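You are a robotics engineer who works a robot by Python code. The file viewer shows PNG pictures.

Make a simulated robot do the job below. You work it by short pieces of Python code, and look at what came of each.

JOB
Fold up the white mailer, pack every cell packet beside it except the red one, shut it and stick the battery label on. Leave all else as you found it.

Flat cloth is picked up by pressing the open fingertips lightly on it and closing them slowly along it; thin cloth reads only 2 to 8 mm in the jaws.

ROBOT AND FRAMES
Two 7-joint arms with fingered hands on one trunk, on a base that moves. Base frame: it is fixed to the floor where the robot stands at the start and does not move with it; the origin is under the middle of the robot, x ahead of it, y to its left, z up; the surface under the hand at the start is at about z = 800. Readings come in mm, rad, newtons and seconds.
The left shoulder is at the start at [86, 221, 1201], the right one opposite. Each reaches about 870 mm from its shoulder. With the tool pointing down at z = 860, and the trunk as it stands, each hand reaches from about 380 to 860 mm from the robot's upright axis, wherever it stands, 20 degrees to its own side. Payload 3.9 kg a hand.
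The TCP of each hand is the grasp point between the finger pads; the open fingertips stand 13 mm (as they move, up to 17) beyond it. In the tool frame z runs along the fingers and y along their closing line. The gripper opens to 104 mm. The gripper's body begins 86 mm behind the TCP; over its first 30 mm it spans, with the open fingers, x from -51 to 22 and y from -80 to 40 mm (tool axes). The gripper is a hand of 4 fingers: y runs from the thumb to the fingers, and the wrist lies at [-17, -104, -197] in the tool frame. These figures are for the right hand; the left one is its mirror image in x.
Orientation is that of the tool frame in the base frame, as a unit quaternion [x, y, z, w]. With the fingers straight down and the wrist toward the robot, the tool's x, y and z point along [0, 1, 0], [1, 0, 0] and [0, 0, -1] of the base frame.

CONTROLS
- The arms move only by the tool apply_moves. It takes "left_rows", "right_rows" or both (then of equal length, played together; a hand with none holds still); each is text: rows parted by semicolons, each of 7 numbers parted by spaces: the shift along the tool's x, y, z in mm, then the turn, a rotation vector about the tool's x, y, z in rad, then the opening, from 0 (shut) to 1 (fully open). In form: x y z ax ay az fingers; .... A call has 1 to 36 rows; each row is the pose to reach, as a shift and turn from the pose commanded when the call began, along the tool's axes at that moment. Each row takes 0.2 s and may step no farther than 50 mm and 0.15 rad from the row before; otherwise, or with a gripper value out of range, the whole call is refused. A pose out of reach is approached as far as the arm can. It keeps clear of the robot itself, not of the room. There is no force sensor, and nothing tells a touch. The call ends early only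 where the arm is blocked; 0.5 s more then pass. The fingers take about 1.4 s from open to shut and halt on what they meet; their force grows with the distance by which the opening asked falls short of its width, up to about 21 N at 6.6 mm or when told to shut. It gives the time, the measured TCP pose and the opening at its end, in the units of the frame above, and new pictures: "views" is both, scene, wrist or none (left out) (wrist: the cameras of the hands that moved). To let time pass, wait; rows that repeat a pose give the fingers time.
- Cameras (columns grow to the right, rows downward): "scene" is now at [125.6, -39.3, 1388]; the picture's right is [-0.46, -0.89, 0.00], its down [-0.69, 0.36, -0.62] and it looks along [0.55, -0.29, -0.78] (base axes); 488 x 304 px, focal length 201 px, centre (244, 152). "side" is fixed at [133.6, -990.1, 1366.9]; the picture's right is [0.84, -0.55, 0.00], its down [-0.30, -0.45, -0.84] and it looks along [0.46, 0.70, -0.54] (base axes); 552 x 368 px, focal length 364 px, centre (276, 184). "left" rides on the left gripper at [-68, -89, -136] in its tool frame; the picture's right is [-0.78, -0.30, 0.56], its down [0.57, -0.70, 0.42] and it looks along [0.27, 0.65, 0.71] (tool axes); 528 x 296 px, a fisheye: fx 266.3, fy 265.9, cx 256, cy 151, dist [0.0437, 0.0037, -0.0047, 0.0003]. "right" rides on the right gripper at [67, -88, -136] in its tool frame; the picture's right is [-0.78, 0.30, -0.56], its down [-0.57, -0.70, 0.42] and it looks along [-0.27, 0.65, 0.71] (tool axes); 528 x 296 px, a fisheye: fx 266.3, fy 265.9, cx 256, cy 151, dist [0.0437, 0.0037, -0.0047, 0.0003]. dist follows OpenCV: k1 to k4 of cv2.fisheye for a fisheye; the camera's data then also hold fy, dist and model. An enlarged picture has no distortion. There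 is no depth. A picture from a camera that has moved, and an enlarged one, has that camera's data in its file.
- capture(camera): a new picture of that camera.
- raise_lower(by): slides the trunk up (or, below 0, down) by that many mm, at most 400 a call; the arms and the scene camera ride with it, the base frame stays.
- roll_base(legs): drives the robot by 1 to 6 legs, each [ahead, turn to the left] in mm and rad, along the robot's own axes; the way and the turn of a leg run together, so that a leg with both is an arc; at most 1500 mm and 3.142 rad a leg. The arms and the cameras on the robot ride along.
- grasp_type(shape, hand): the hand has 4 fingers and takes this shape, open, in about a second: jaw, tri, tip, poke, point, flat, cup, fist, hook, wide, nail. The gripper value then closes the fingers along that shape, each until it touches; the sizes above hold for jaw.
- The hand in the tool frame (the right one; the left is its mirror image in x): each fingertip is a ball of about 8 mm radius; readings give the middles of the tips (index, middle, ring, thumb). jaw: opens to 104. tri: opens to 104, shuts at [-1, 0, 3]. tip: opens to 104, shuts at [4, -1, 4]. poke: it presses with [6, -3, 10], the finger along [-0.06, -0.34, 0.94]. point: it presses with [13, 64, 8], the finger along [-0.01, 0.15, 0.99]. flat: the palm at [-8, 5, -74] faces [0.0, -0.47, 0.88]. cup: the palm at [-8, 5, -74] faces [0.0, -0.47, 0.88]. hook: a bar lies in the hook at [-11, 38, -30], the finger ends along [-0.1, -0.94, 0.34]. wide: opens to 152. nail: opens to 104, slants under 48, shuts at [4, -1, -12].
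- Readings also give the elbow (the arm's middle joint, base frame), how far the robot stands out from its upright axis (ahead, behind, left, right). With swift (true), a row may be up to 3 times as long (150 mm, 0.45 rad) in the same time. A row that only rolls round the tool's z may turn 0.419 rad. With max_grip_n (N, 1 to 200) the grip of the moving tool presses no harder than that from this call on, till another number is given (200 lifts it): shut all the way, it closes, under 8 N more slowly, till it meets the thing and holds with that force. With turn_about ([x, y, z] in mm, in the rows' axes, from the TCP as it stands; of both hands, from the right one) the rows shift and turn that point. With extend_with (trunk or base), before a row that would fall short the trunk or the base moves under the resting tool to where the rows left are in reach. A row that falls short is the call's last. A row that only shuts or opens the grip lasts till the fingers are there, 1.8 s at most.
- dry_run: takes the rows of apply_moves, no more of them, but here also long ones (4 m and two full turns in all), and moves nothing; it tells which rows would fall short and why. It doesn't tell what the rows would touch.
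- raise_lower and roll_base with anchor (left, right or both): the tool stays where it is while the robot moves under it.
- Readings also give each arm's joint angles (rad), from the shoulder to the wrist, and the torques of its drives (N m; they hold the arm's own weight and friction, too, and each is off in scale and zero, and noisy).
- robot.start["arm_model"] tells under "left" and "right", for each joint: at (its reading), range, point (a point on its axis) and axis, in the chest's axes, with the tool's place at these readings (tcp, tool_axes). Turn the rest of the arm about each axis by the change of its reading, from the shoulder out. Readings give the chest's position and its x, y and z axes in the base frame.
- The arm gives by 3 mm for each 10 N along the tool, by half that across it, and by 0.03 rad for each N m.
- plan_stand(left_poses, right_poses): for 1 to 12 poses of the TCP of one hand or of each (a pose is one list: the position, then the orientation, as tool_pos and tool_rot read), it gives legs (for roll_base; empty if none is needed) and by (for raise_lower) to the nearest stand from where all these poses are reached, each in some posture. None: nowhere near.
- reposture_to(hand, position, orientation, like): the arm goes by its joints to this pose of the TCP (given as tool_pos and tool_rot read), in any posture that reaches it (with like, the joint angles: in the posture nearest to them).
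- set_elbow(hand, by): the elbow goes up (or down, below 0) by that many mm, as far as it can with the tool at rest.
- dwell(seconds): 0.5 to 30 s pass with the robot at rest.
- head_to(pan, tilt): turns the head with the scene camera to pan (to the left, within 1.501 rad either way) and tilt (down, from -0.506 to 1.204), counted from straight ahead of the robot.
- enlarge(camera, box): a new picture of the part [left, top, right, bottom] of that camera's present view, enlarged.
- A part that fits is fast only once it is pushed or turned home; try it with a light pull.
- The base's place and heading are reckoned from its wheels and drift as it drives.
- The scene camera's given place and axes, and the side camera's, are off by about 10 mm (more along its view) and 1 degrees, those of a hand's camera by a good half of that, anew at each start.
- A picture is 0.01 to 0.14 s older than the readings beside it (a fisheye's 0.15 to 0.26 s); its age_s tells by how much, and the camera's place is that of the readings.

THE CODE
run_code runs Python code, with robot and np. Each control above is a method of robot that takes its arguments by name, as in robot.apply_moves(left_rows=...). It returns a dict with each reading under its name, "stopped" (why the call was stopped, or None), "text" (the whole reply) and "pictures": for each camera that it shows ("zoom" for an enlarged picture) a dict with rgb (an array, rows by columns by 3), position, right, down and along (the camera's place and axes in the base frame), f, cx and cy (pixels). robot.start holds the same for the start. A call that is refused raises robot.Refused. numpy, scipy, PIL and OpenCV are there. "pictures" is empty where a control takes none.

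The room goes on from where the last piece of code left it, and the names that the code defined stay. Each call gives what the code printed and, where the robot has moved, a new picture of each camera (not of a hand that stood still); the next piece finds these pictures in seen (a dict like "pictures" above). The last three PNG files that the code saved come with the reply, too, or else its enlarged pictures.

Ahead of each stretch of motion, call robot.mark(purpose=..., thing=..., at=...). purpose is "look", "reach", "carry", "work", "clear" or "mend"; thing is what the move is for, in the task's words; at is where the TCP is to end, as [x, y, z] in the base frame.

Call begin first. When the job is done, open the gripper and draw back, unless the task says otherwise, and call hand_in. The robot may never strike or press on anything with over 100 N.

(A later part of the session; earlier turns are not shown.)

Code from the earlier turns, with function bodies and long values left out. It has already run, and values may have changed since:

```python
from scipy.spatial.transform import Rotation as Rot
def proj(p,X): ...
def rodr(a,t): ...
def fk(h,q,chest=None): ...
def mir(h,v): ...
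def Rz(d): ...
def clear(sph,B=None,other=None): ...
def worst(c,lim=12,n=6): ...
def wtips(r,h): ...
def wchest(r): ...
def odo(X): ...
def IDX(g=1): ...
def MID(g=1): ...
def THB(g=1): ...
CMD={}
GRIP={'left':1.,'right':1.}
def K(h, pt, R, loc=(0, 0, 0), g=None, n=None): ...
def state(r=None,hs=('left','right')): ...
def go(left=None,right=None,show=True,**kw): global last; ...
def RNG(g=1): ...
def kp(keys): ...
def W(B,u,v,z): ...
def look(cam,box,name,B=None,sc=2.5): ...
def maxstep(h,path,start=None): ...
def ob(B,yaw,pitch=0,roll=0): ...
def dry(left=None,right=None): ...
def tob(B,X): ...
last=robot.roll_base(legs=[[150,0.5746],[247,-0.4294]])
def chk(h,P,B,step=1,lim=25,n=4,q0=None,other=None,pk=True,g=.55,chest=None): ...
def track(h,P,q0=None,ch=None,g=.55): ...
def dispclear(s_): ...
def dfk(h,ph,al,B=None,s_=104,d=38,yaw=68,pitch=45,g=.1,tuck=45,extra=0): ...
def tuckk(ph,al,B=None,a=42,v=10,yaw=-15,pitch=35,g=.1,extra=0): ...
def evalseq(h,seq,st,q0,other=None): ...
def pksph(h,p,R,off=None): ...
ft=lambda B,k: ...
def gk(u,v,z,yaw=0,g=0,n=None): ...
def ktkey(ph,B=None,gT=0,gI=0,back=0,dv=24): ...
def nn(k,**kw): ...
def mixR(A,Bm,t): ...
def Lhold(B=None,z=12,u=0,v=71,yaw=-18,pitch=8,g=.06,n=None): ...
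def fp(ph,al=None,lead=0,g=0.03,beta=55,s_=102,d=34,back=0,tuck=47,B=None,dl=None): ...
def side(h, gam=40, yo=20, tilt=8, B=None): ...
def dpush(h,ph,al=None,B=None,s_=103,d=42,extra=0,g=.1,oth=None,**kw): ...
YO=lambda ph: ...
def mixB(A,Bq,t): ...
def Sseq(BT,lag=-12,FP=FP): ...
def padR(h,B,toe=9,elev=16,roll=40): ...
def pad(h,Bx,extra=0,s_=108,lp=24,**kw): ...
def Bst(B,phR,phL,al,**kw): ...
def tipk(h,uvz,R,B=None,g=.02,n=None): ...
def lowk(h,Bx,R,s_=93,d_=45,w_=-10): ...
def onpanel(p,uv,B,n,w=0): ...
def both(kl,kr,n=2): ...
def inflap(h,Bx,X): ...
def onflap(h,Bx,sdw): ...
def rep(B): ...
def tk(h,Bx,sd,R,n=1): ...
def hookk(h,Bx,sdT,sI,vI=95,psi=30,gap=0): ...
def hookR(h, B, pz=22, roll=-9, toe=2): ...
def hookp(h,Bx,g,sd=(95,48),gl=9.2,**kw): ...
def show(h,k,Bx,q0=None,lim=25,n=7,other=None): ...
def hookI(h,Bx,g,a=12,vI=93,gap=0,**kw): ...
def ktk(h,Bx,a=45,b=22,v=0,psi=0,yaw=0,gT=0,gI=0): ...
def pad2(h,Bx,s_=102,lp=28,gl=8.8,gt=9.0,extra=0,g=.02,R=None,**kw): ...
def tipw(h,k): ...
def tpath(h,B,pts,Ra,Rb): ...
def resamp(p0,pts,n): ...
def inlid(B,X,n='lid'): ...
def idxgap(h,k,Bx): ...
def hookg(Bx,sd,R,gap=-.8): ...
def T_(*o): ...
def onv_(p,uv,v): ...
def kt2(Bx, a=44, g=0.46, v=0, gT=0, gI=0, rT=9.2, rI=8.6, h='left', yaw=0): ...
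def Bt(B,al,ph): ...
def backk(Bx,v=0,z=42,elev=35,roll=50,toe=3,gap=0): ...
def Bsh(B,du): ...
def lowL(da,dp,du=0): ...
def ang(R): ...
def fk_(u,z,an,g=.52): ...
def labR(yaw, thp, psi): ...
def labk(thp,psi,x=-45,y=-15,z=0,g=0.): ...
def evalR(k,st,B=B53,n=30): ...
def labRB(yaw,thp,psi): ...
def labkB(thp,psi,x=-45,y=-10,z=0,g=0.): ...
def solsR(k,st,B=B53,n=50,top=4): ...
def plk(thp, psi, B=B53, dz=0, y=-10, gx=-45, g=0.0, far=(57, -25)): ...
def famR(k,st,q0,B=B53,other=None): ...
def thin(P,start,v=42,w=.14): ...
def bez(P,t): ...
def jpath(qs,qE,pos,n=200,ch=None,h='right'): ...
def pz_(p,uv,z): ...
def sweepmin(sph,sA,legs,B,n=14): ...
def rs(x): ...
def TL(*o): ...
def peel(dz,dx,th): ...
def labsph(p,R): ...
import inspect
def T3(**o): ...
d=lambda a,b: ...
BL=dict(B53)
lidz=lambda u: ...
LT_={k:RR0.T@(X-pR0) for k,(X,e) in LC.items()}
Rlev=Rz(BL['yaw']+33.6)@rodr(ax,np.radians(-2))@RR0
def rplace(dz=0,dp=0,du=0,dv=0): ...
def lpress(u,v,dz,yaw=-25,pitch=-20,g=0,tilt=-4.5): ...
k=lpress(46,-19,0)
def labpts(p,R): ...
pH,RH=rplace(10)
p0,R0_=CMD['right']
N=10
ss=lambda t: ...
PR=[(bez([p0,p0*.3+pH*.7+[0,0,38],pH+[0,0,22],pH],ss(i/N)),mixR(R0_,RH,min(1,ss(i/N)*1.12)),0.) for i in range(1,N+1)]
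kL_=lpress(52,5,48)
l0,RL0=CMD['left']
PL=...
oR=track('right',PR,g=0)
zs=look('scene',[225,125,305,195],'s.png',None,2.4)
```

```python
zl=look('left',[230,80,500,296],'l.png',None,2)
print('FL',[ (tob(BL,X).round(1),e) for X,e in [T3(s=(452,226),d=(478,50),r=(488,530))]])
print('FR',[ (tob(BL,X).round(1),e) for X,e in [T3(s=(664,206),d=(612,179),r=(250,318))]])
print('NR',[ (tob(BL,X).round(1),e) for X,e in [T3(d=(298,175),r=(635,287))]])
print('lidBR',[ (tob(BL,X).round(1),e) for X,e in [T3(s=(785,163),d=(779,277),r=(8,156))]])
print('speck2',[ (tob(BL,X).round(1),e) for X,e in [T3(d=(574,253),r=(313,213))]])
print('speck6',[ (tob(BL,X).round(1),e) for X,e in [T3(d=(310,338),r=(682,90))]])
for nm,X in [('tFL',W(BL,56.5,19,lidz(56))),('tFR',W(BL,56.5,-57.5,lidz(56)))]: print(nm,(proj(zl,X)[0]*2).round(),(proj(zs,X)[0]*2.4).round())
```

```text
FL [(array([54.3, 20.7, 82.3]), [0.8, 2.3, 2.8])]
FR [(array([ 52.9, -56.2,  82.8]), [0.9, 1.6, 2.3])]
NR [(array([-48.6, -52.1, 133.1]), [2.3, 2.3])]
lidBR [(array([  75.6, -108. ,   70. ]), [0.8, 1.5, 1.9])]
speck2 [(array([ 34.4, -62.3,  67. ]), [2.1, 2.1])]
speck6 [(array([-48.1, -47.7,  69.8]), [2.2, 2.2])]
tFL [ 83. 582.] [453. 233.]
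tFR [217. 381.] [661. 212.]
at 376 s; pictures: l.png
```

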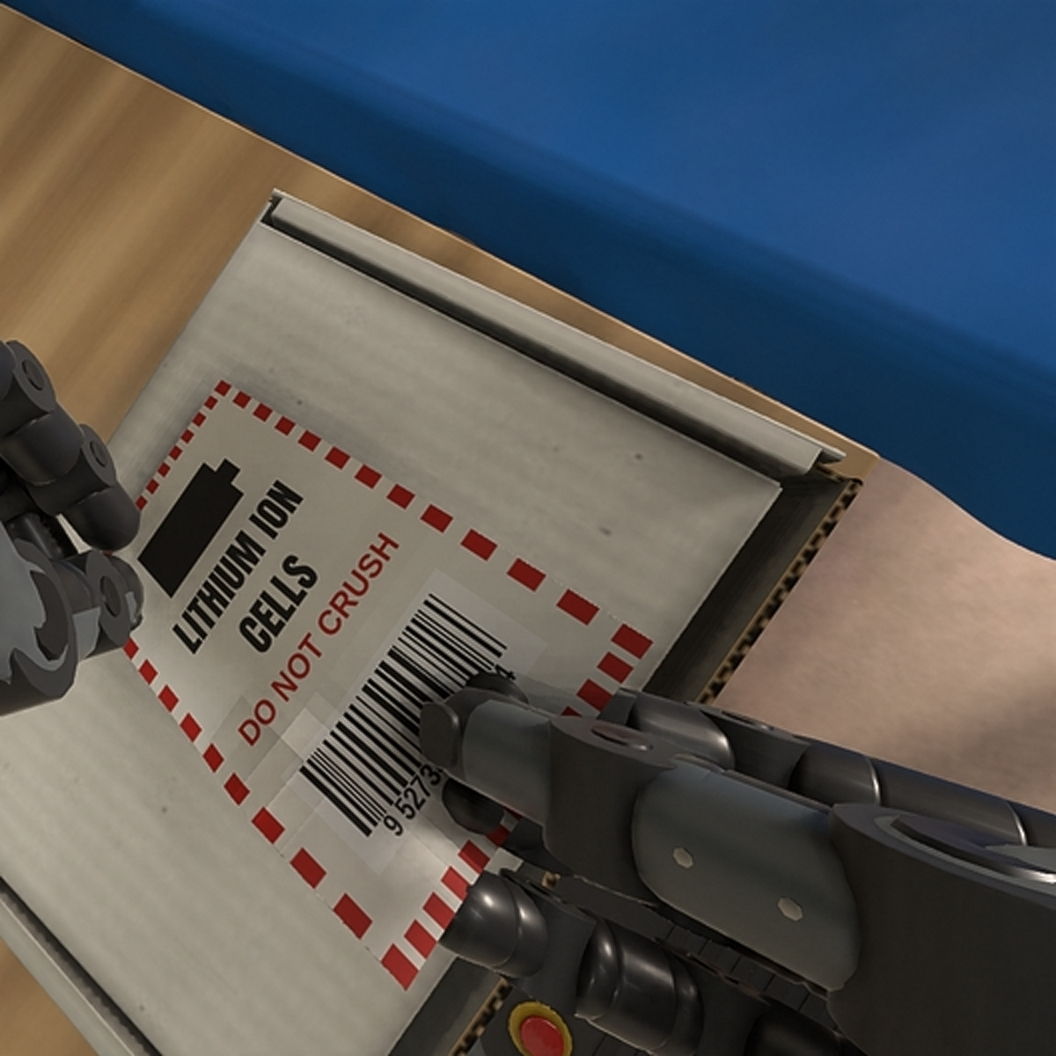

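```python
def TB(n,**o):
    X,e=T3(**o);print(n,tob(BL,X).round(1),e);return tob(BL,X)
TB('FR',s=(664,206),d=(612,179),r=(250,318),l=(223,379))
TB('lidBR',s=(785,163),d=(779,277),r=(8,156),l=(258,222))
TB('speck2',d=(574,253),r=(313,213),l=(357,318))
TB('speck6',d=(310,338),r=(682,90))
TB('speck3',d=(408,445),l=(639,457))
TB('lidFR',d=(340,518),l=(780,487))
TB('FR dl',d=(612,179),l=(223,379));TB('lidBR dl',d=(779,277),l=(258,222));TB('speck2 dl',d=(574,253),l=(357,318))
TB('FR rl',r=(250,318),l=(223,379));TB('lidBR rl',r=(8,156),l=(258,222));TB('speck2 rl',r=(313,213),l=(357,318))
TB('NR',d=(298,175),r=(635,287),l=(653,642));TB('NL',s=(514,370),r=(860,649),l=(408,990))
```

```text
FR [ 52.7 -56.9  83.3] [0.5, 1.5, 2.6, 1.5]
lidBR [  75.5 -108.4   70.5] [0.3, 1.4, 2.3, 1.1]
speck2 [ 21.6 -81.   91.8] [1.2, 13.1, 12.4]
speck6 [-48.1 -47.7  69.8] [2.2, 2.2]
speck3 [-45.1 -98.5  70.4] [0.2, 0.2]
lidFR [ -72.1 -108.2   68.7] [0.2, 0.2]
FR dl [ 52.5 -58.1  86.1] [0.0, 0.0]
lidBR dl [  75.5 -108.9   72.5] [0.2, 0.2]
speck2 dl [ 23.9 -87.8  96.8] [5.2, 5.2]
FR rl [ 52.8 -57.   81. ] [1.7, 1.7]
lidBR rl [  75.8 -108.7   68.5] [1.5, 1.5]
speck2 rl [ 20.5 -80.6  94.2] [12.7, 12.7]
NR [-49.3 -53.9 134.8] [2.1, 2.6, 0.9]
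NL [-44.9  16.7 146.1] [1.2, 1.2, 0.9]
at 376 s; pictures: none, as the robot has not moved
```

```python
lidz=lambda u:72+.02*u
Rp5=rodr(Rz(BL['yaw'])@[0,1.,0],np.radians(5))@Rlev
keysR=[(-37.5,-23.2,125,0),(-36,-23.7,119,.0),(-38,-23.7,114.5,.35),(-40.3,-23.7,110.3,.7),(-41.8,-23.7,107,1)]
PR=[(W(BL,u,v,z),mixR(Rlev,Rp5,t),0.) for u,v,z,t in keysR]
kk=[lpress(51,-2,40,-23),lpress(49.5,-10,32,-21),lpress(48,-16,24,-18),lpress(47,-19.5,17,-16),lpress(47,-20.5,11,-15),lpress(47,-20.5,6,-15),lpress(47,-20.5,2,-15),lpress(47,-20.5,-2,-15)]
PL=kp(kk);PRf=PR+[PR[-1]]*3
oR=track('right',PRf,g=0)
chk('right',PR,BL,pk=False,lim=30,n=3,g=0);chk('left',PL,BL,pk=False,lim=50,n=6,other=oR,g=0.05)
print(maxstep('left',PL),maxstep('right',PR))
print([ (tob(BL,kk[-1]['p']+kk[-1]['R']@mir('left',f_(0)))).round(1).tolist() for f_ in (IDX,MID,RNG,THB)])
```

```text
0 [-38. -23. 125.] [ 0.2  1.2 -1.2  2.3  0.  -0.9 -1.8]  ring/front:25 index/front:26 mid/front:27
1 [-36. -24. 119.] [ 0.2  1.2 -1.2  2.3  0.  -0.9 -1.8]  ring/front:19 mid/front:21 index/front:21
2 [-38. -24. 114.] [ 0.3  1.2 -1.2  2.3  0.1 -0.9 -1.8]  ring/front:16 index/front:17 mid/front:17
3 [-40. -24. 110.] [ 0.3  1.2 -1.2  2.3  0.1 -0.9 -1.8]  index/front:13 ring/front:14 mid/front:14
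4 [-42. -24. 107.] [ 0.3  1.2 -1.2  2.3  0.1 -0.9 -1.8]  index/front:11 ring/front:12 mid/front:12
0 [ 41.  -9. 128.] [ 1.3  0.3 -1.5  1.4  1.1 -1.1  1.1]  mid/lid:38 index/lid:40 ring/lid:40 ring/back:42 mid/back:43 thumb/o_thumb:47
1 [ 40. -18. 120.] [ 1.3  0.2 -1.5  1.3  1.1 -1.1  1.1]  mid/lid:30 index/lid:32 ring/lid:32 ring/back:35 mid/back:36 thumb/lid:40
2 [ 39. -24. 112.] [ 1.2  0.2 -1.5  1.3  1.  -1.1  1.1]  mid/lid:22 index/lid:24 ring/lid:24 ring/back:29 mid/back:31 thumb/lid:32
3 [ 38. -28. 105.] [ 1.2  0.2 -1.5  1.3  1.  -1.1  1.2]  mid/lid:15 index/lid:17 ring/lid:17 ring/back:23 mid/back:25 thumb/lid:25
4 [ 38. -29.  99.] [ 1.2  0.1 -1.5  1.2  1.  -1.1  1.2]  mid/lid:9 index/lid:11 ring/lid:11 ring/back:17 thumb/lid:19 mid/back:20
5 [ 38. -29.  94.] [ 1.2  0.1 -1.5  1.2  1.  -1.1  1.2]  mid/lid:4 index/lid:6 ring/lid:6 ring/back:12 thumb/lid:14 mid/back:15
6 [ 38. -29.  90.] [ 1.2  0.1 -1.5  1.2  1.  -1.1  1.2]  mid/lid:0 index/lid:2 ring/lid:2 ring/back:8 thumb/lid:10 mid/back:12
7 [ 38. -29.  86.] [ 1.2  0.1 -1.5  1.2  1.  -1.1  1.2]  mid/lid:-4 index/lid:-2 ring/lid:-2 ring/back:5 thumb/lid:6 mid/back:9
(12.3, 0.052) (6.9, 0.031)
[[42.9, -38.0, 80.5], [47.0, -20.5, 78.9], [52.6, -2.1, 80.7], [29.9, -27.2, 86.5]]
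at 376 s; pictures: none, as the robot has not moved
```

```python
robot.mark(purpose='carry',thing='battery label',at=odo(PR[-1][0]))
go(left=PL[:5],right=PR)
tauL0=np.array(last['left_joint torques'])
zl=look('left',[230,80,500,296],'l.png',None,2)
zd=look('side',[205,195,315,285],'d.png',None,2)
zr=look('right',[120,130,336,296],'r.png',None,2)
```

```text
left tcp [ 413.8 -502.5  898.1] err [ 0.6  1.  -0.9] rot err [ 0.2 -0.3 -0.2] w 0.2 q [ 1.24  0.15 -1.51  1.24  1.01 -1.08  1.21] el [232.1, -180.7, 1210.5] 
   tips [[415.8, -509.9, 893.1], [419.0, -492.7, 893.2], [423.3, -474.5, 894.7], [411.9, -502.0, 897.1]] loc [[-6.5, 5.0, 4.0], [11.0, 4.4, 2.8], [29.5, 4.2, -0.1], [0.3, -1.5, 1.6]] tau [16.42, -0.57, 7.41, 2.78, -0.97, 0.36, 0.18]
right tcp [ 333.4 -502.1  905.9] err [ 0.6 -0.1 -1.1] rot err [-0.2 -0.2 -0.1] w 1.6 q [ 0.26  1.2  -1.17  2.3   0.16 -0.91 -1.9 ] el [40.1, -840.9, 1186.6] 
   tips [[335.6, -508.3, 900.9], [329.1, -490.8, 901.6], [323.1, -473.7, 905.2], [338.1, -501.1, 911.8]] loc [[7.0, 4.1, 1.6], [-11.6, 5.1, 1.9], [-30.0, 3.3, 1.3], [0.1, -7.3, 2.1]] tau [6.07, 5.75, 5.26, 6.43, -1.02, 0.18, -0.02]
chest z 1305.0 clock 377.0 stopped None
at 377 s; pictures: scene, right, left, side, l.png, d.png, r.png
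```

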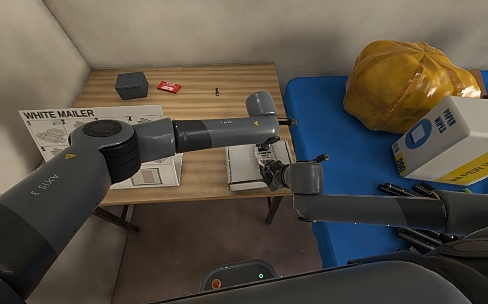

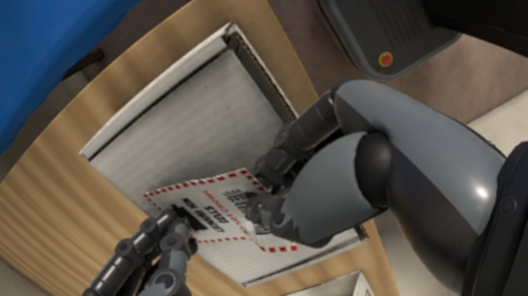

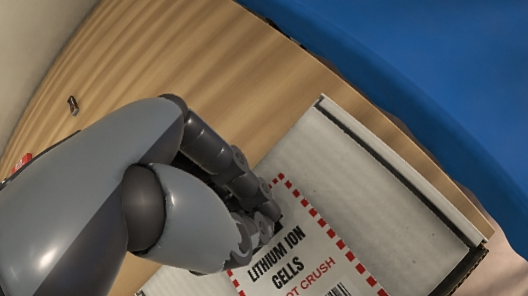

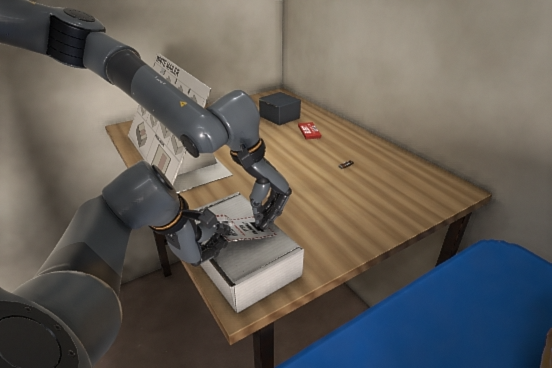

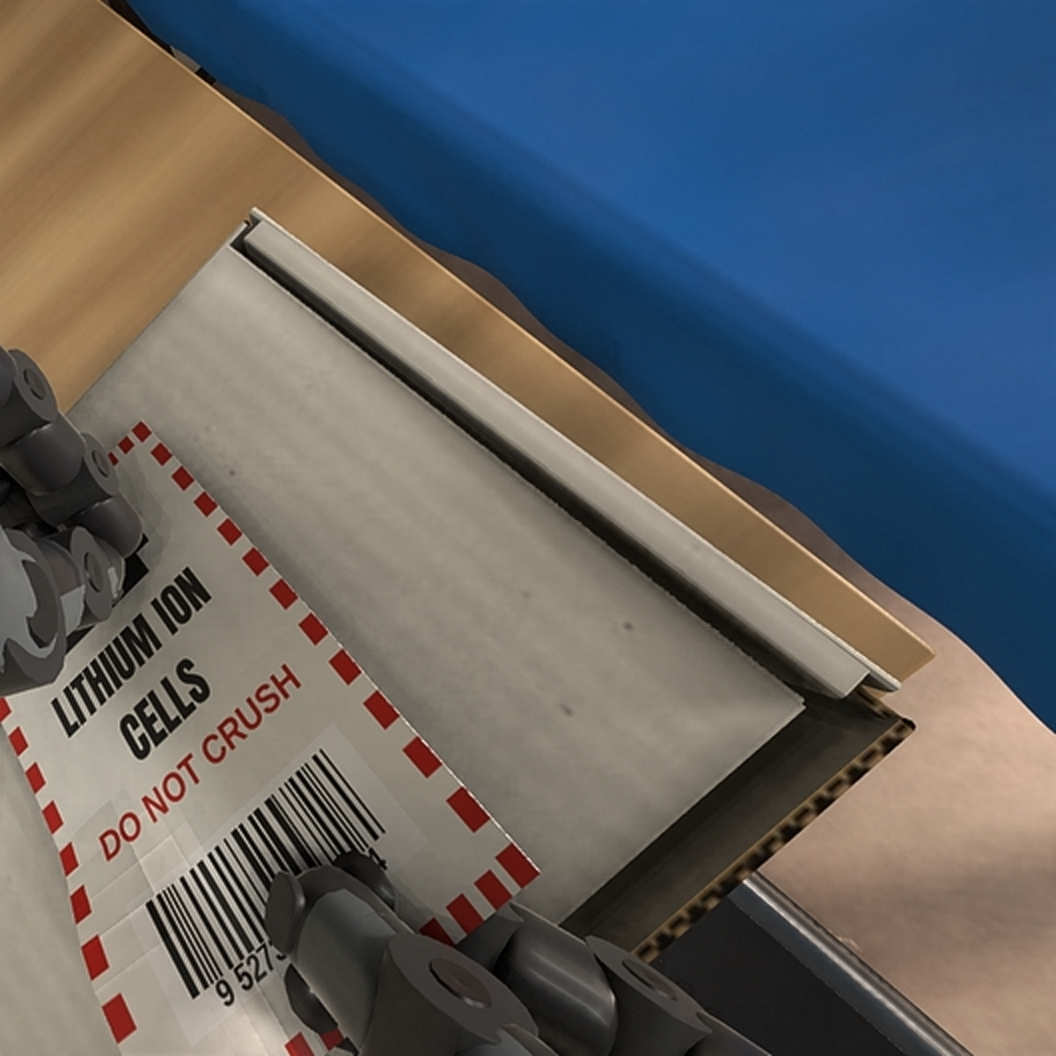

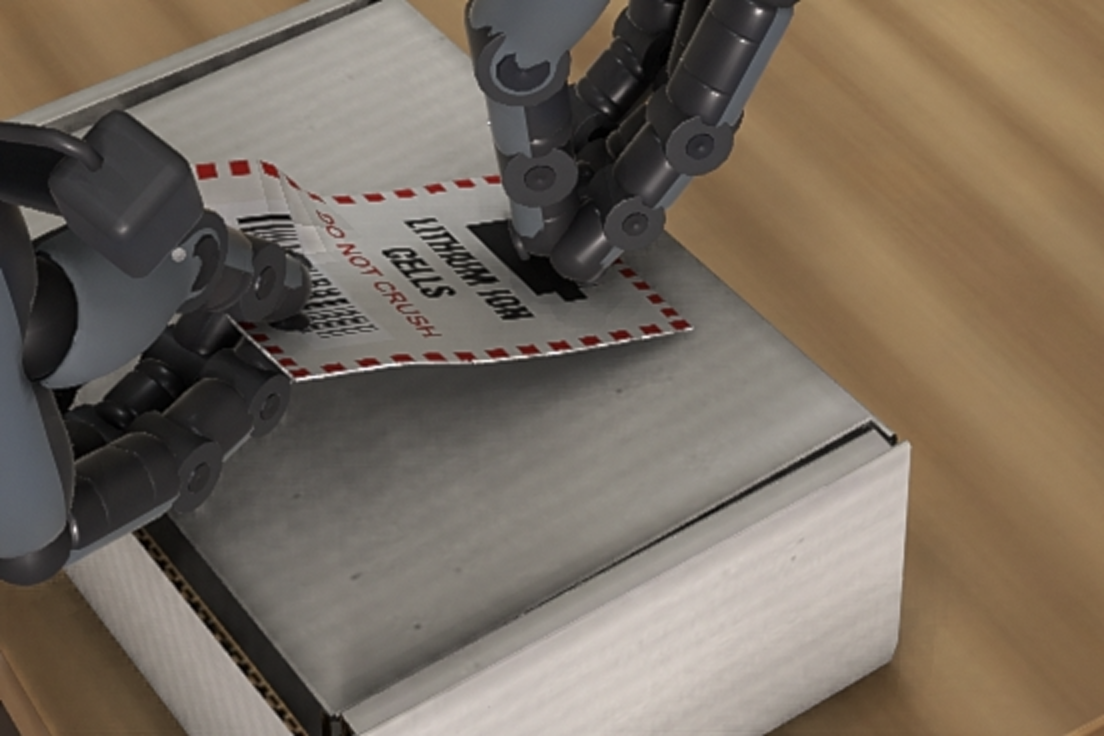

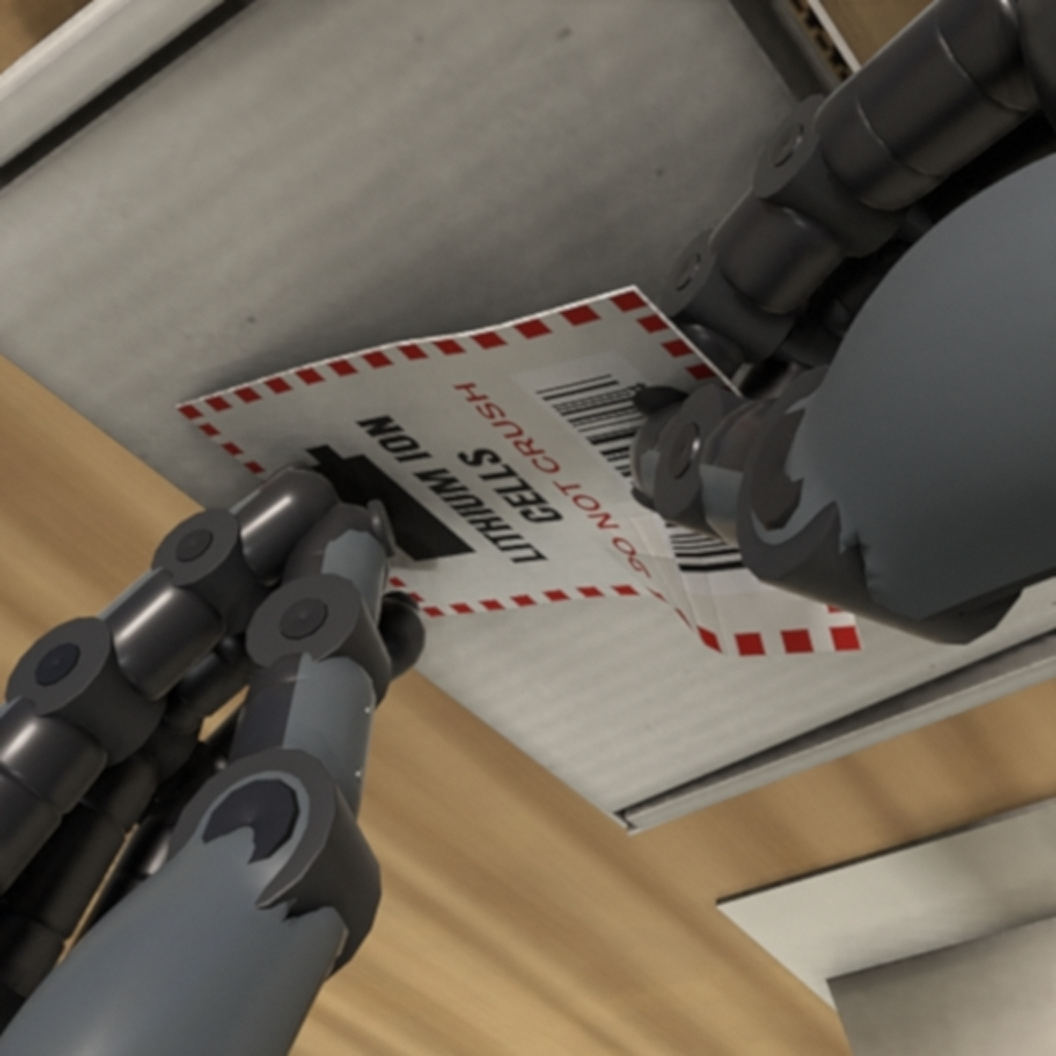

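```python
a=TB('FR',d=(693,328),r=(177,405),l=(141,421))
TB('lidBR',d=(868,421),l=(231,245))
TB('lidFR',d=(338,712),l=(804,706))
TB('speck2',d=(619,391),r=(251,321),l=(233,473))
TB('speck3',d=(417,626),l=(628,626))
TB('speck',d=(356,577),r=(563,35),l=(566,711))
b=TB('NR',d=(294,379),r=(635,287),l=(540,873))
print(np.degrees(np.arctan2(a[1]-b[1],a[0]-b[0])),np.linalg.norm(a-b))
```

```text
FR [ 60.1 -57.7  71.1] [1.7, 1.4, 0.6]
lidBR [  75.  -108.5   72.2] [0.3, 0.3]
lidFR [ -71.2 -107.7   68.8] [0.6, 0.6]
speck2 [ 32.9 -64.7  70.8] [1.2, 1.1, 0.3]
speck3 [-44.6 -98.   69.7] [0.1, 0.1]
speck [-48.6 -77.1  68.4] [1.2, 1.4, 0.3]
NR [-48.7 -55.6 112.3] [1.3, 1.4, 0.2]
-1.1491329042587335 116.28233108109251
at 377 s; pictures: none, as the robot has not moved
```

```python
PL=kp([lpress(49,-20.5,5,-15),lpress(50,-20.5,.5,-15),lpress(50,-20.5,-3.5,-15)])
robot.mark(purpose='work',thing='battery label',at=odo(PL[-1][0]))
go(left=PL)
print('tips',[tob(BL,t).round(1).tolist() for t in wtips(last,'left')])
def Fest(h,tau0):
    q=np.array(last[h+'_joint angles']);pp,RR,Pj,A=fk(h,q,wchest(last));J=np.cross(A,pp-Pj)/1000
    return np.linalg.lstsq(J,-(np.array(last[h+'_joint torques'])-tau0),rcond=None)[0].round(1)
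print('F',Fest('left',tauL0))
zl=look('left',[230,80,500,296],'l.png',None,2)
zd=look('side',[205,195,315,285],'d.png',None,2)
zr=look('right',[120,130,336,296],'r.png',None,2)
```

```text
left tcp [ 416.9 -503.2  886.4] err [0.7 0.2 1.9] rot err [ 0.2 -0.5 -0.3] w 0.2 q [ 1.22  0.12 -1.52  1.19  1.01 -1.06  1.19] el [226.1, -185.8, 1207.1] 
   tips [[417.5, -510.5, 880.8], [422.1, -493.3, 881.5], [426.5, -475.2, 883.1], [415.1, -502.6, 885.4]] loc [[-6.6, 3.9, 5.1], [11.0, 4.4, 2.8], [29.5, 4.2, -0.1], [0.3, -1.5, 1.6]] tau [13.39, -1.45, 5.19, 2.6, -0.37, 0.13, 0.18]
chest z 1305.1 clock 377.9 stopped None
tips [[42.4, -36.4, 80.8], [47.9, -19.5, 81.5], [53.1, -1.6, 83.1], [40.4, -28.4, 85.4]]
F [0.4 1.1 7.1]
at 378 s; pictures: scene, left, side, l.png, d.png, r.png
```

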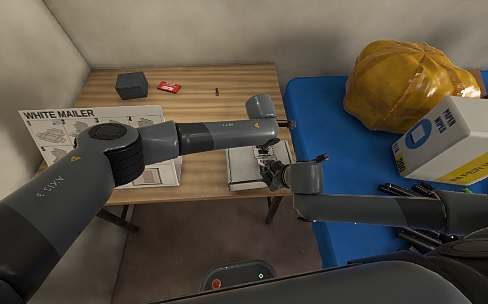

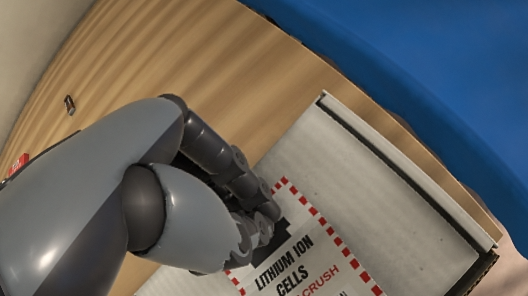

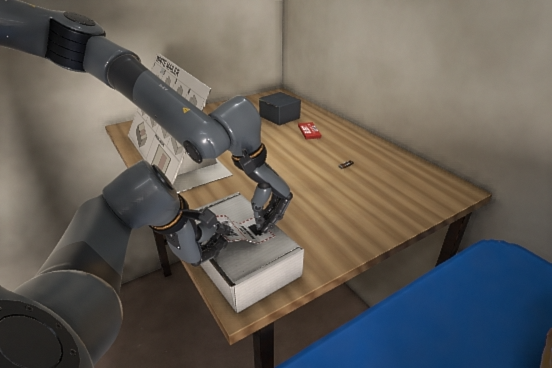

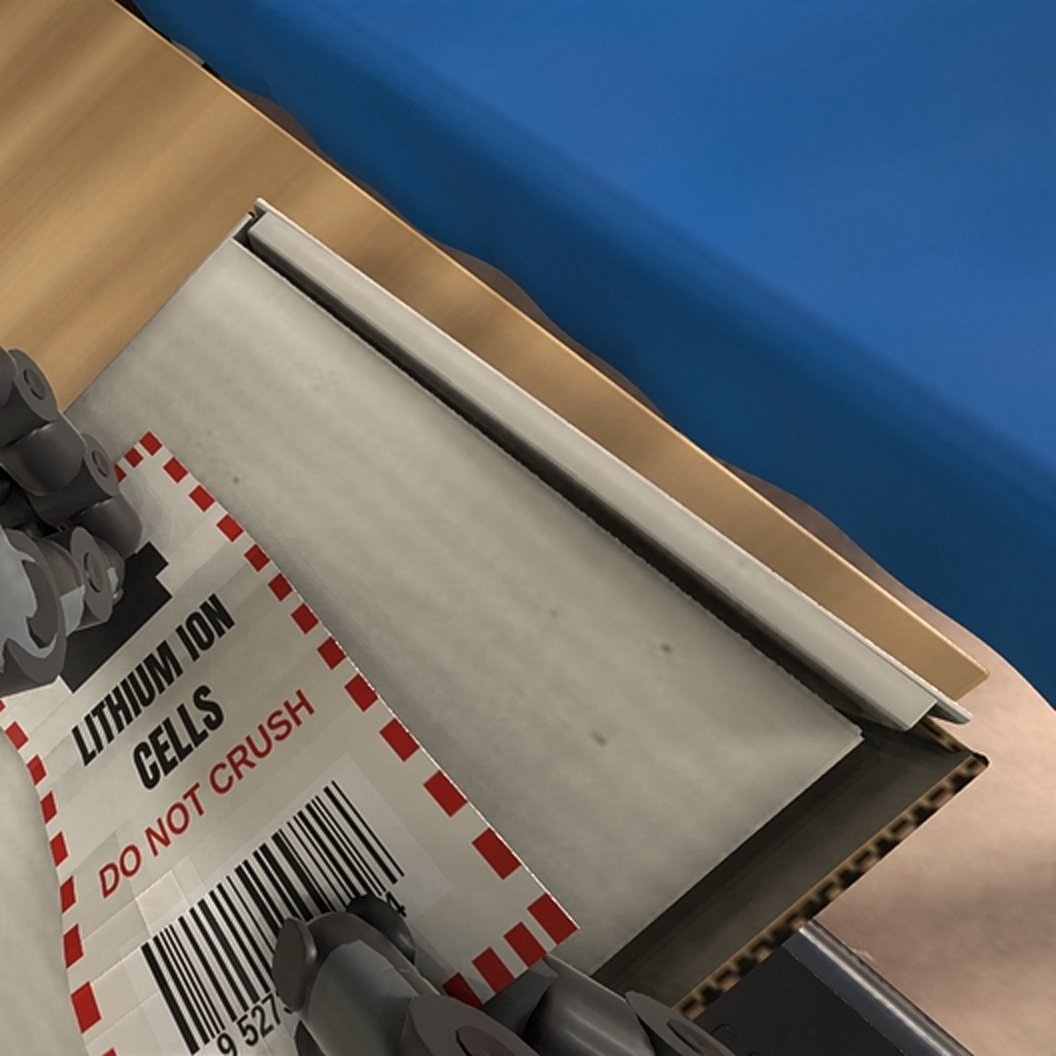

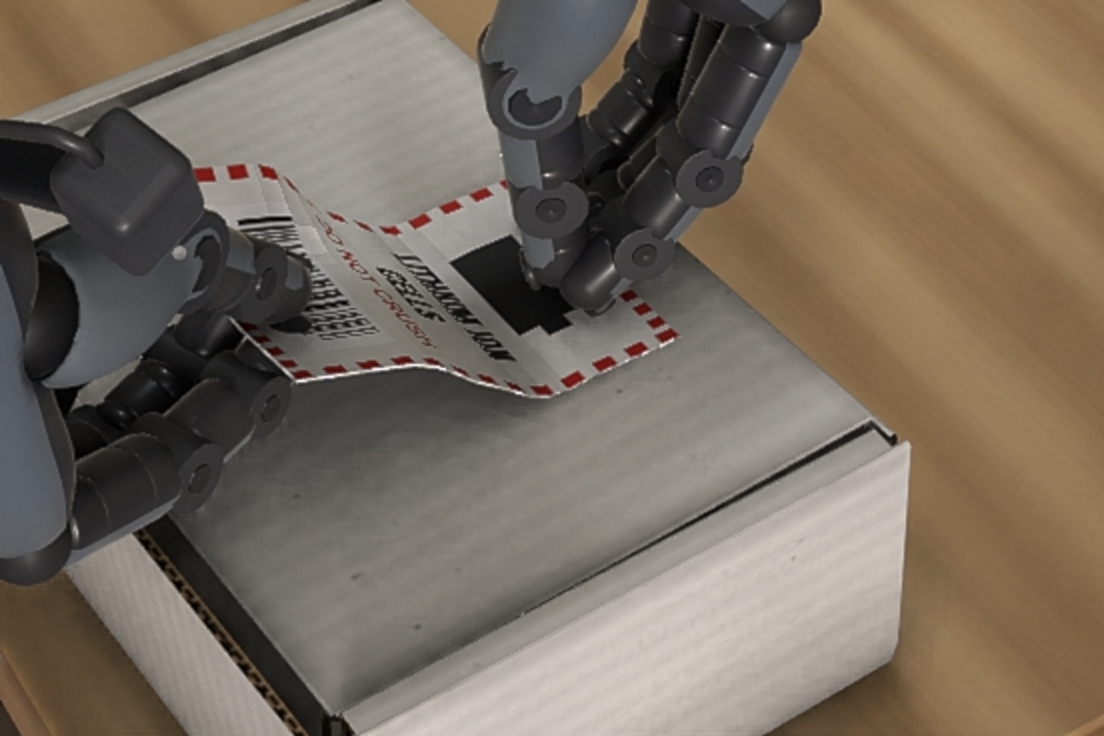

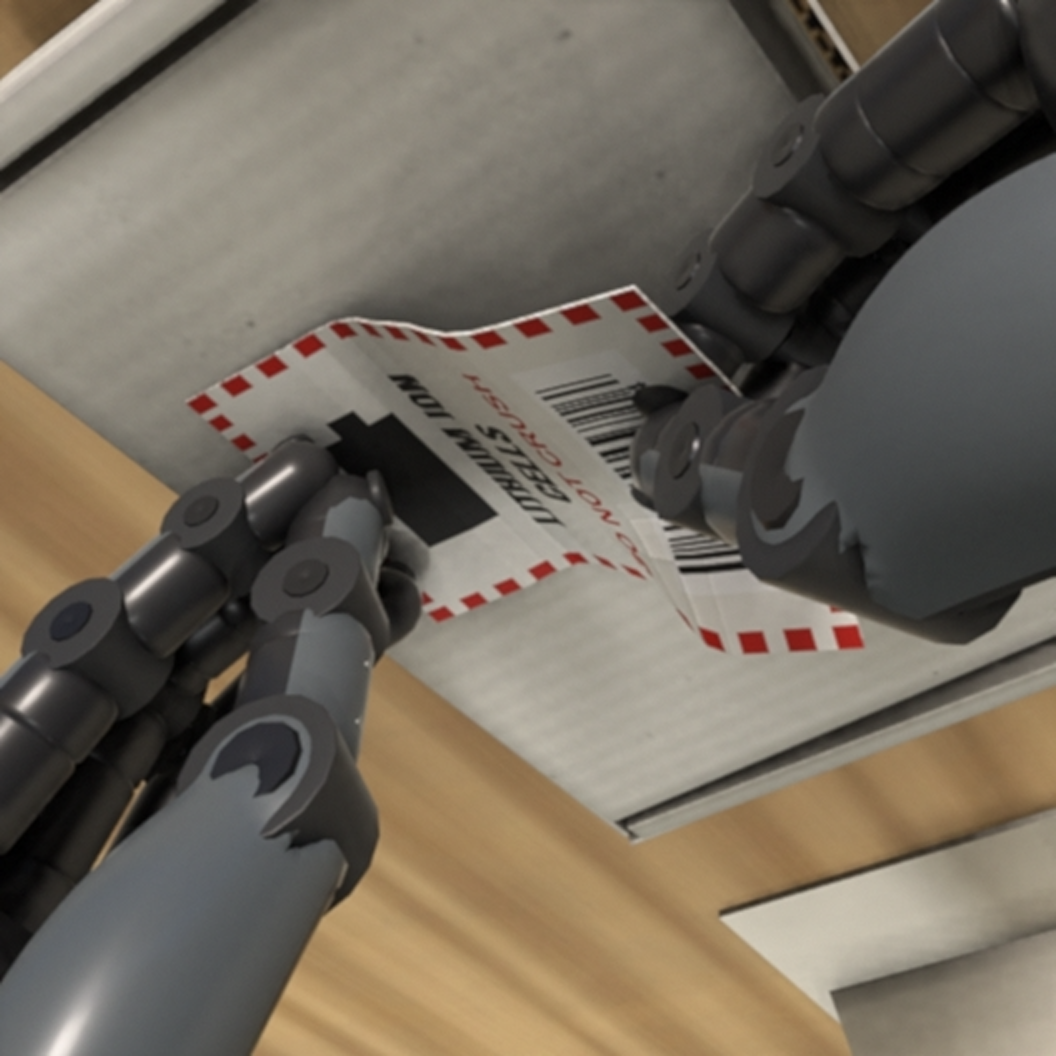

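```python
keysR=[(-41.8,-23.7,109,.07),(-42.5,-23.7,111,.15),(-50,-25.5,112,.18),(-62,-29,114,.2),(-78,-34,119,.22),(-92,-42,128,.25)]
PR=[(W(BL,u,v,z),Rp5,g) for u,v,z,g in keysR]
chk('right',PR,BL,pk=False,lim=30,n=3,g=0.01)
print(maxstep('right',PR));dry(right=PR)
```

```text
0 [-42. -24. 109.] [ 0.3  1.2 -1.2  2.3  0.2 -0.9 -1.9]  index/front:10 mid/front:12 ring/front:12
1 [-42. -24. 111.] [ 0.3  1.2 -1.2  2.3  0.2 -0.9 -1.9]  index/front:9 ring/front:11 mid/front:11
2 [-50. -25. 112.] [ 0.3  1.2 -1.2  2.3  0.1 -0.9 -1.9]  index/front:9 mid/front:10 index/lid:11
3 [-62. -29. 114.] [ 0.3  1.3 -1.2  2.4  0.1 -0.9 -1.8]  index/front:9 mid/front:11 index/lid:13
4 [-78. -34. 119.] [ 0.2  1.3 -1.2  2.4  0.1 -0.9 -1.8]  index/front:17 mid/front:20 index/lid:22
5 [-92. -42. 128.] [ 0.2  1.4 -1.2  2.5  0.  -0.9 -1.8]  index/front:27
(18.5, 0.0)
dry: every row is in reach
at 378 s; pictures: scene, side
```

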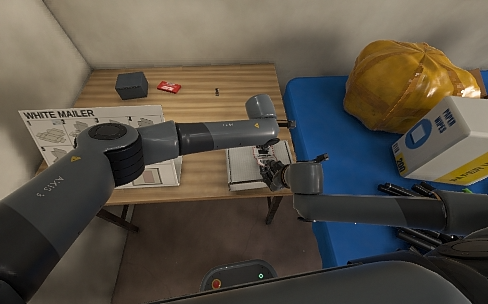

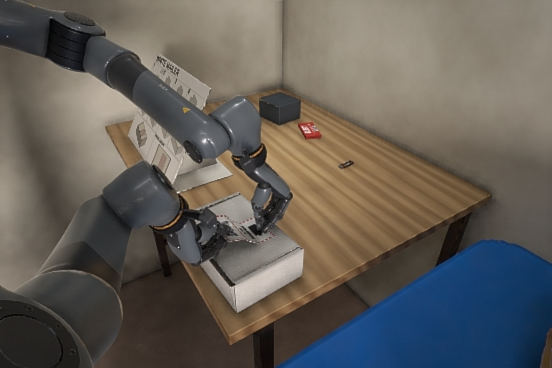

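```python
keysR=[(-41.8,-23.7,107,.08),(-42.3,-23.7,110,.15),(-50,-25.5,111.5,.18),(-62,-30,113,.2),(-76,-38,118,.22)]
PR=[(W(BL,u,v,z),Rp5,g) for u,v,z,g in keysR]
robot.mark(purpose='clear',thing='battery label',at=odo(PR[-1][0]))
go(right=PR);state(hs=('left',))
zl=look('left',[230,80,500,296],'l.png',None,2)
zd=look('side',[195,195,315,295],'d.png',None,2)
zr=look('right',[120,130,336,296],'r.png',None,2)
```

```text
right tcp [ 299.8 -520.3  918.6] err [ 0.5 -2.4  0.6] rot err [-0.1 -0.  -0.1] w 22.9 q [ 0.16  1.31 -1.16  2.41  0.08 -0.89 -1.85] el [15.1, -858.3, 1210.7] 
   tips [[298.8, -527.6, 899.4], [291.6, -509.4, 901.1], [281.9, -491.8, 904.4], [310.0, -519.3, 935.6]] loc [[8.3, 18.4, 3.9], [-11.3, 18.8, 3.4], [-31.4, 18.7, 0.0], [0.9, -19.7, 2.6]] tau [4.85, 6.18, 4.79, 6.52, -1.05, 0.19, -0.02]
chest z 1305.0 clock 379.9 stopped None
left tcp [ 415.6 -503.8  887.8] err [-0.7 -0.4  3.3] rot err [ 0.1 -0.4 -0.2] w 0.2 q [ 1.22  0.12 -1.52  1.19  1.01 -1.06  1.19] el [226.1, -185.8, 1207.1] 
   tips [[416.7, -511.4, 884.1], [420.7, -493.9, 882.9], [425.0, -475.7, 884.4], [413.7, -502.3, 887.6]] loc [[-7.0, 3.8, 3.1], [11.0, 4.4, 2.8], [29.5, 4.2, -0.1], [1.1, -2.0, 0.8]] tau [14.6, -0.19, 5.8, 2.02, -0.71, 0.1, 0.17]
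chest z 1305.0 clock 379.9 stopped None
at 380 s; pictures: scene, right, side, l.png, d.png, r.png
```

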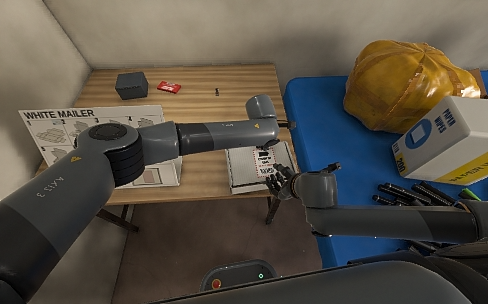

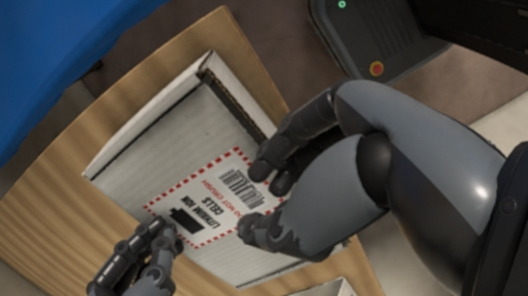

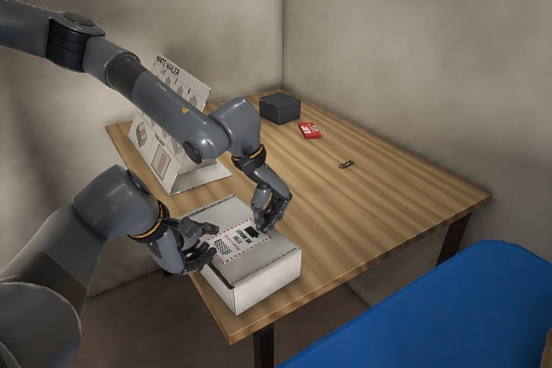

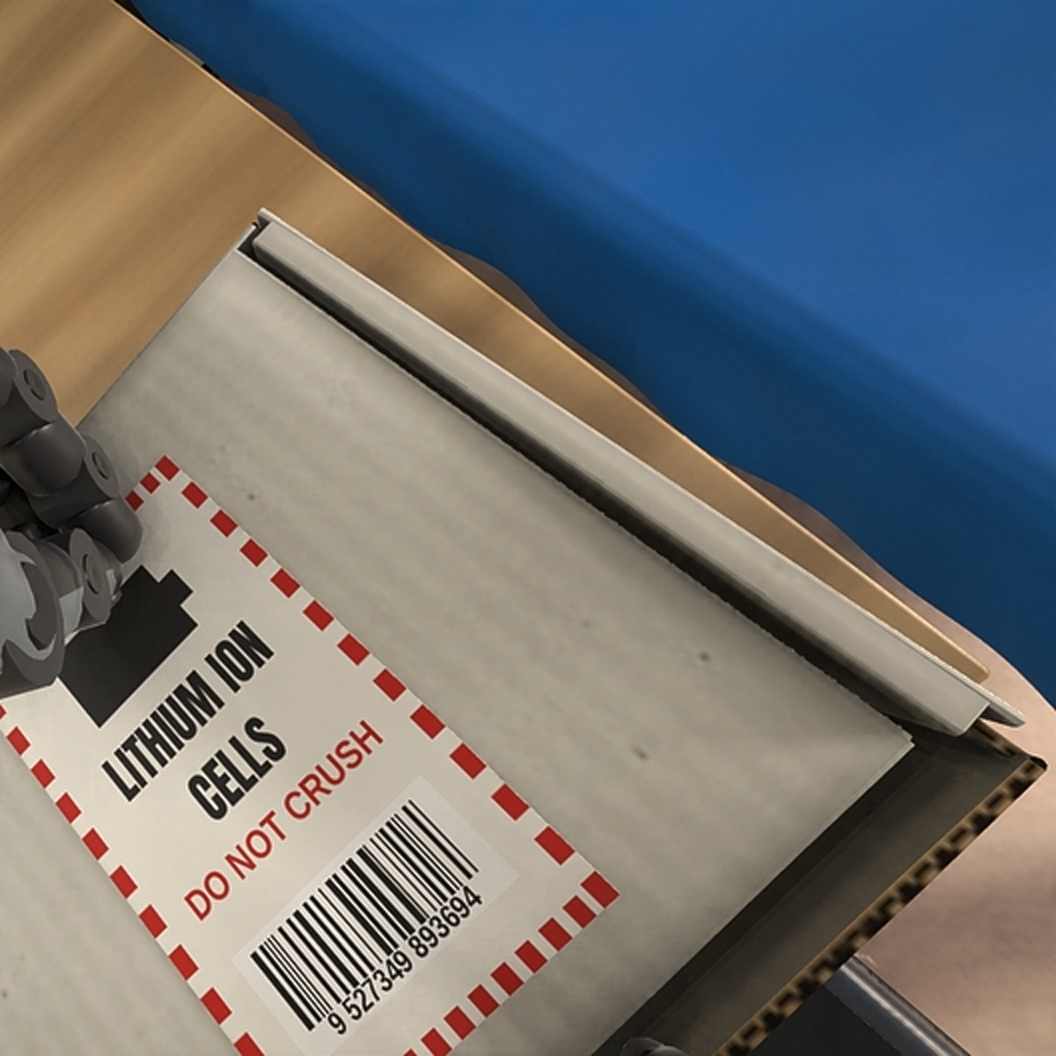

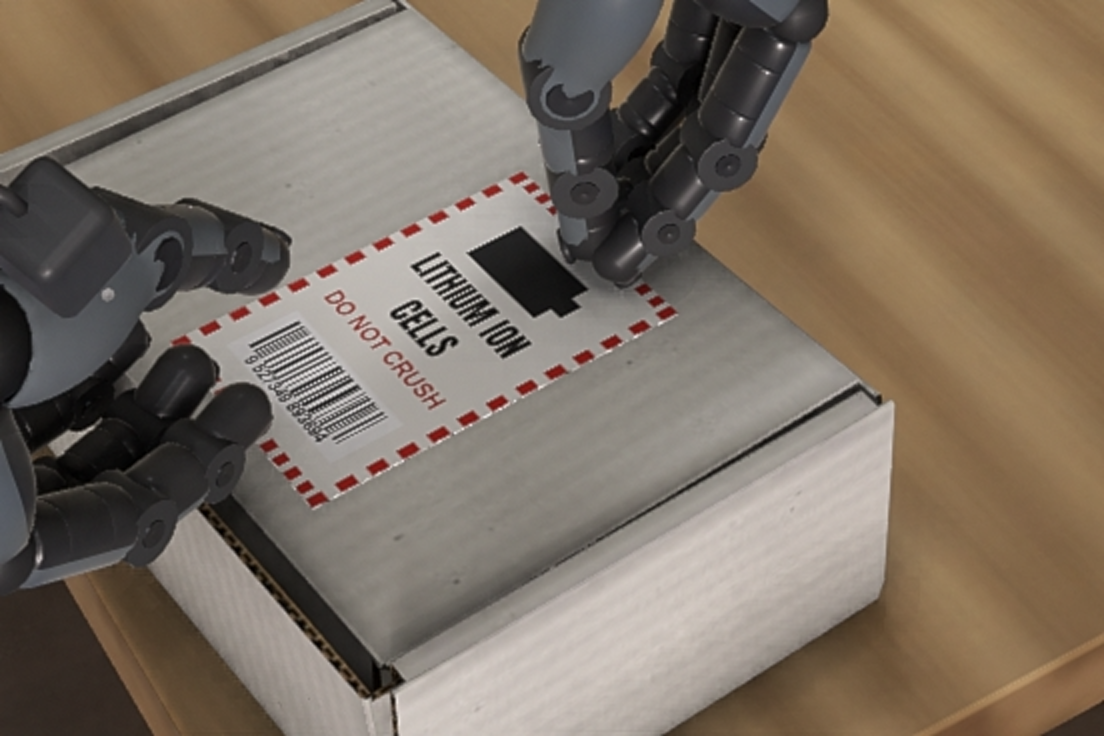

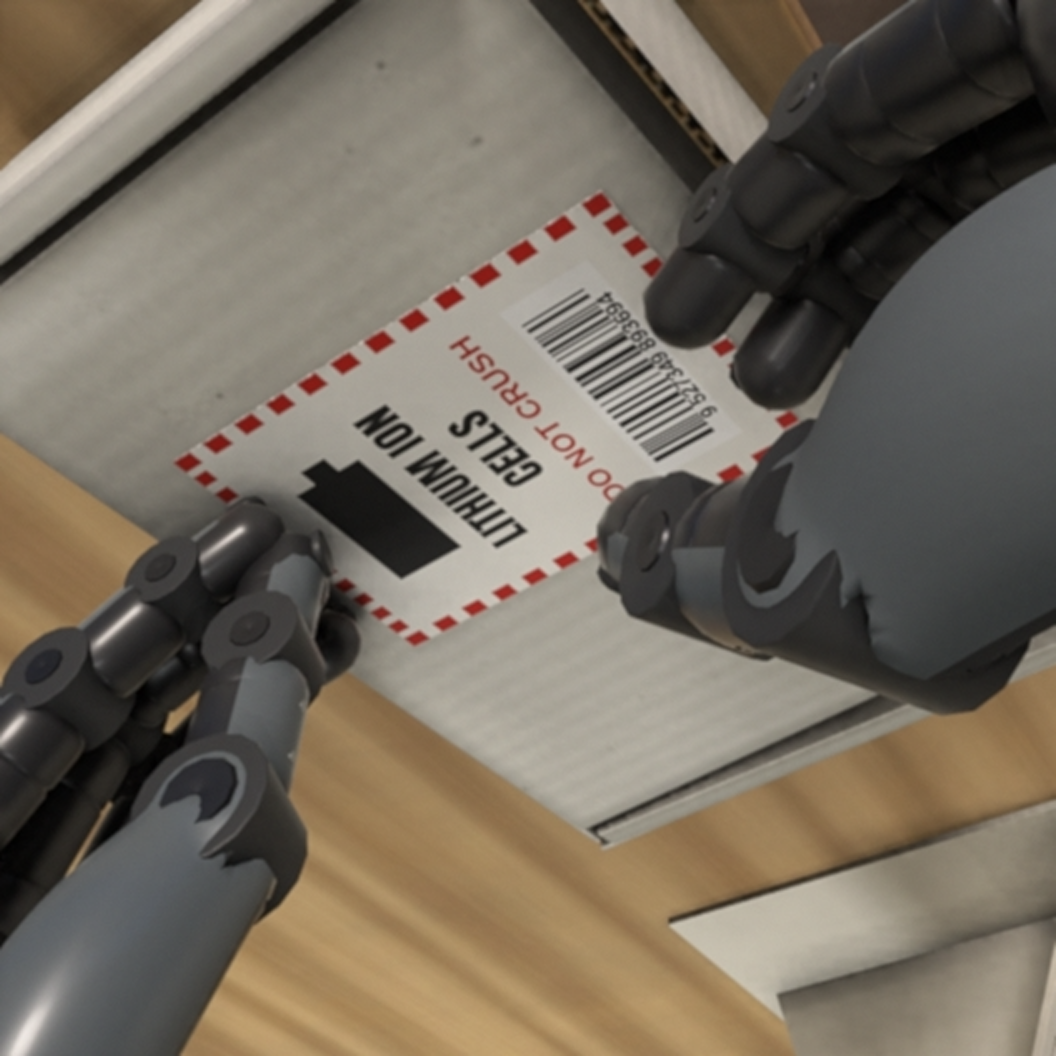

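```python
o={}
o['lidBR']=TB('lidBR',d=(857,381),l=(238,249))
o['lidFR']=TB('lidFR',d=(387,663),l=(914,741))
o['lidBL']=TB('lidBL',d=(405,8),r=(591,829))
o['FR']=TB('FR',d=(677,314),r=(174,463),l=(164,455))
o['NR']=TB('NR',d=(314,507),r=(601,190),l=(619,894))
o['FL']=TB('FL',d=(521,172),r=(414,646))
TB('speck2',d=(629,364),r=(219,396),l=(252,497));TB('speck3',d=(457,581),r=(381,65),l=(704,657))
an=lambda a,b:np.degrees(np.arctan2(o[a][1]-o[b][1],o[a][0]-o[b][0])).round(1)
print('lid right edge',an('lidBR','lidFR'),'lid back',an('lidBL','lidBR')-90,'label',an('FR','NR'),an('FL','FR')-90)
zs=look('scene',[220,130,310,200],'s.png',None,2.4)
zd2=look('side',[165,200,320,345],'d.png',None,2)
```

```text
lidBR [  70.5 -107.1   72.9] [0.3, 0.3]
lidFR [ -76.7 -112.7   69.4] [0.7, 0.7]
lidBL [ 67.8 121.1  63.7] [0.4, 0.4]
FR [ 48.3 -56.5  70.5] [0.9, 0.8, 0.3]
NR [-67.4 -59.2  69. ] [1.8, 1.8, 0.2]
FL [49.4 22.8 68.2] [0.5, 0.5]
speck2 [ 26.5 -64.3  70. ] [1.1, 0.8, 0.3]
speck3 [ -51.  -101.3   68.7] [1.7, 1.7, 0.1]
lid right edge 2.2 lid back 0.7000000000000028 label 1.3 -0.7999999999999972
at 380 s; pictures: s.png, d.png
```

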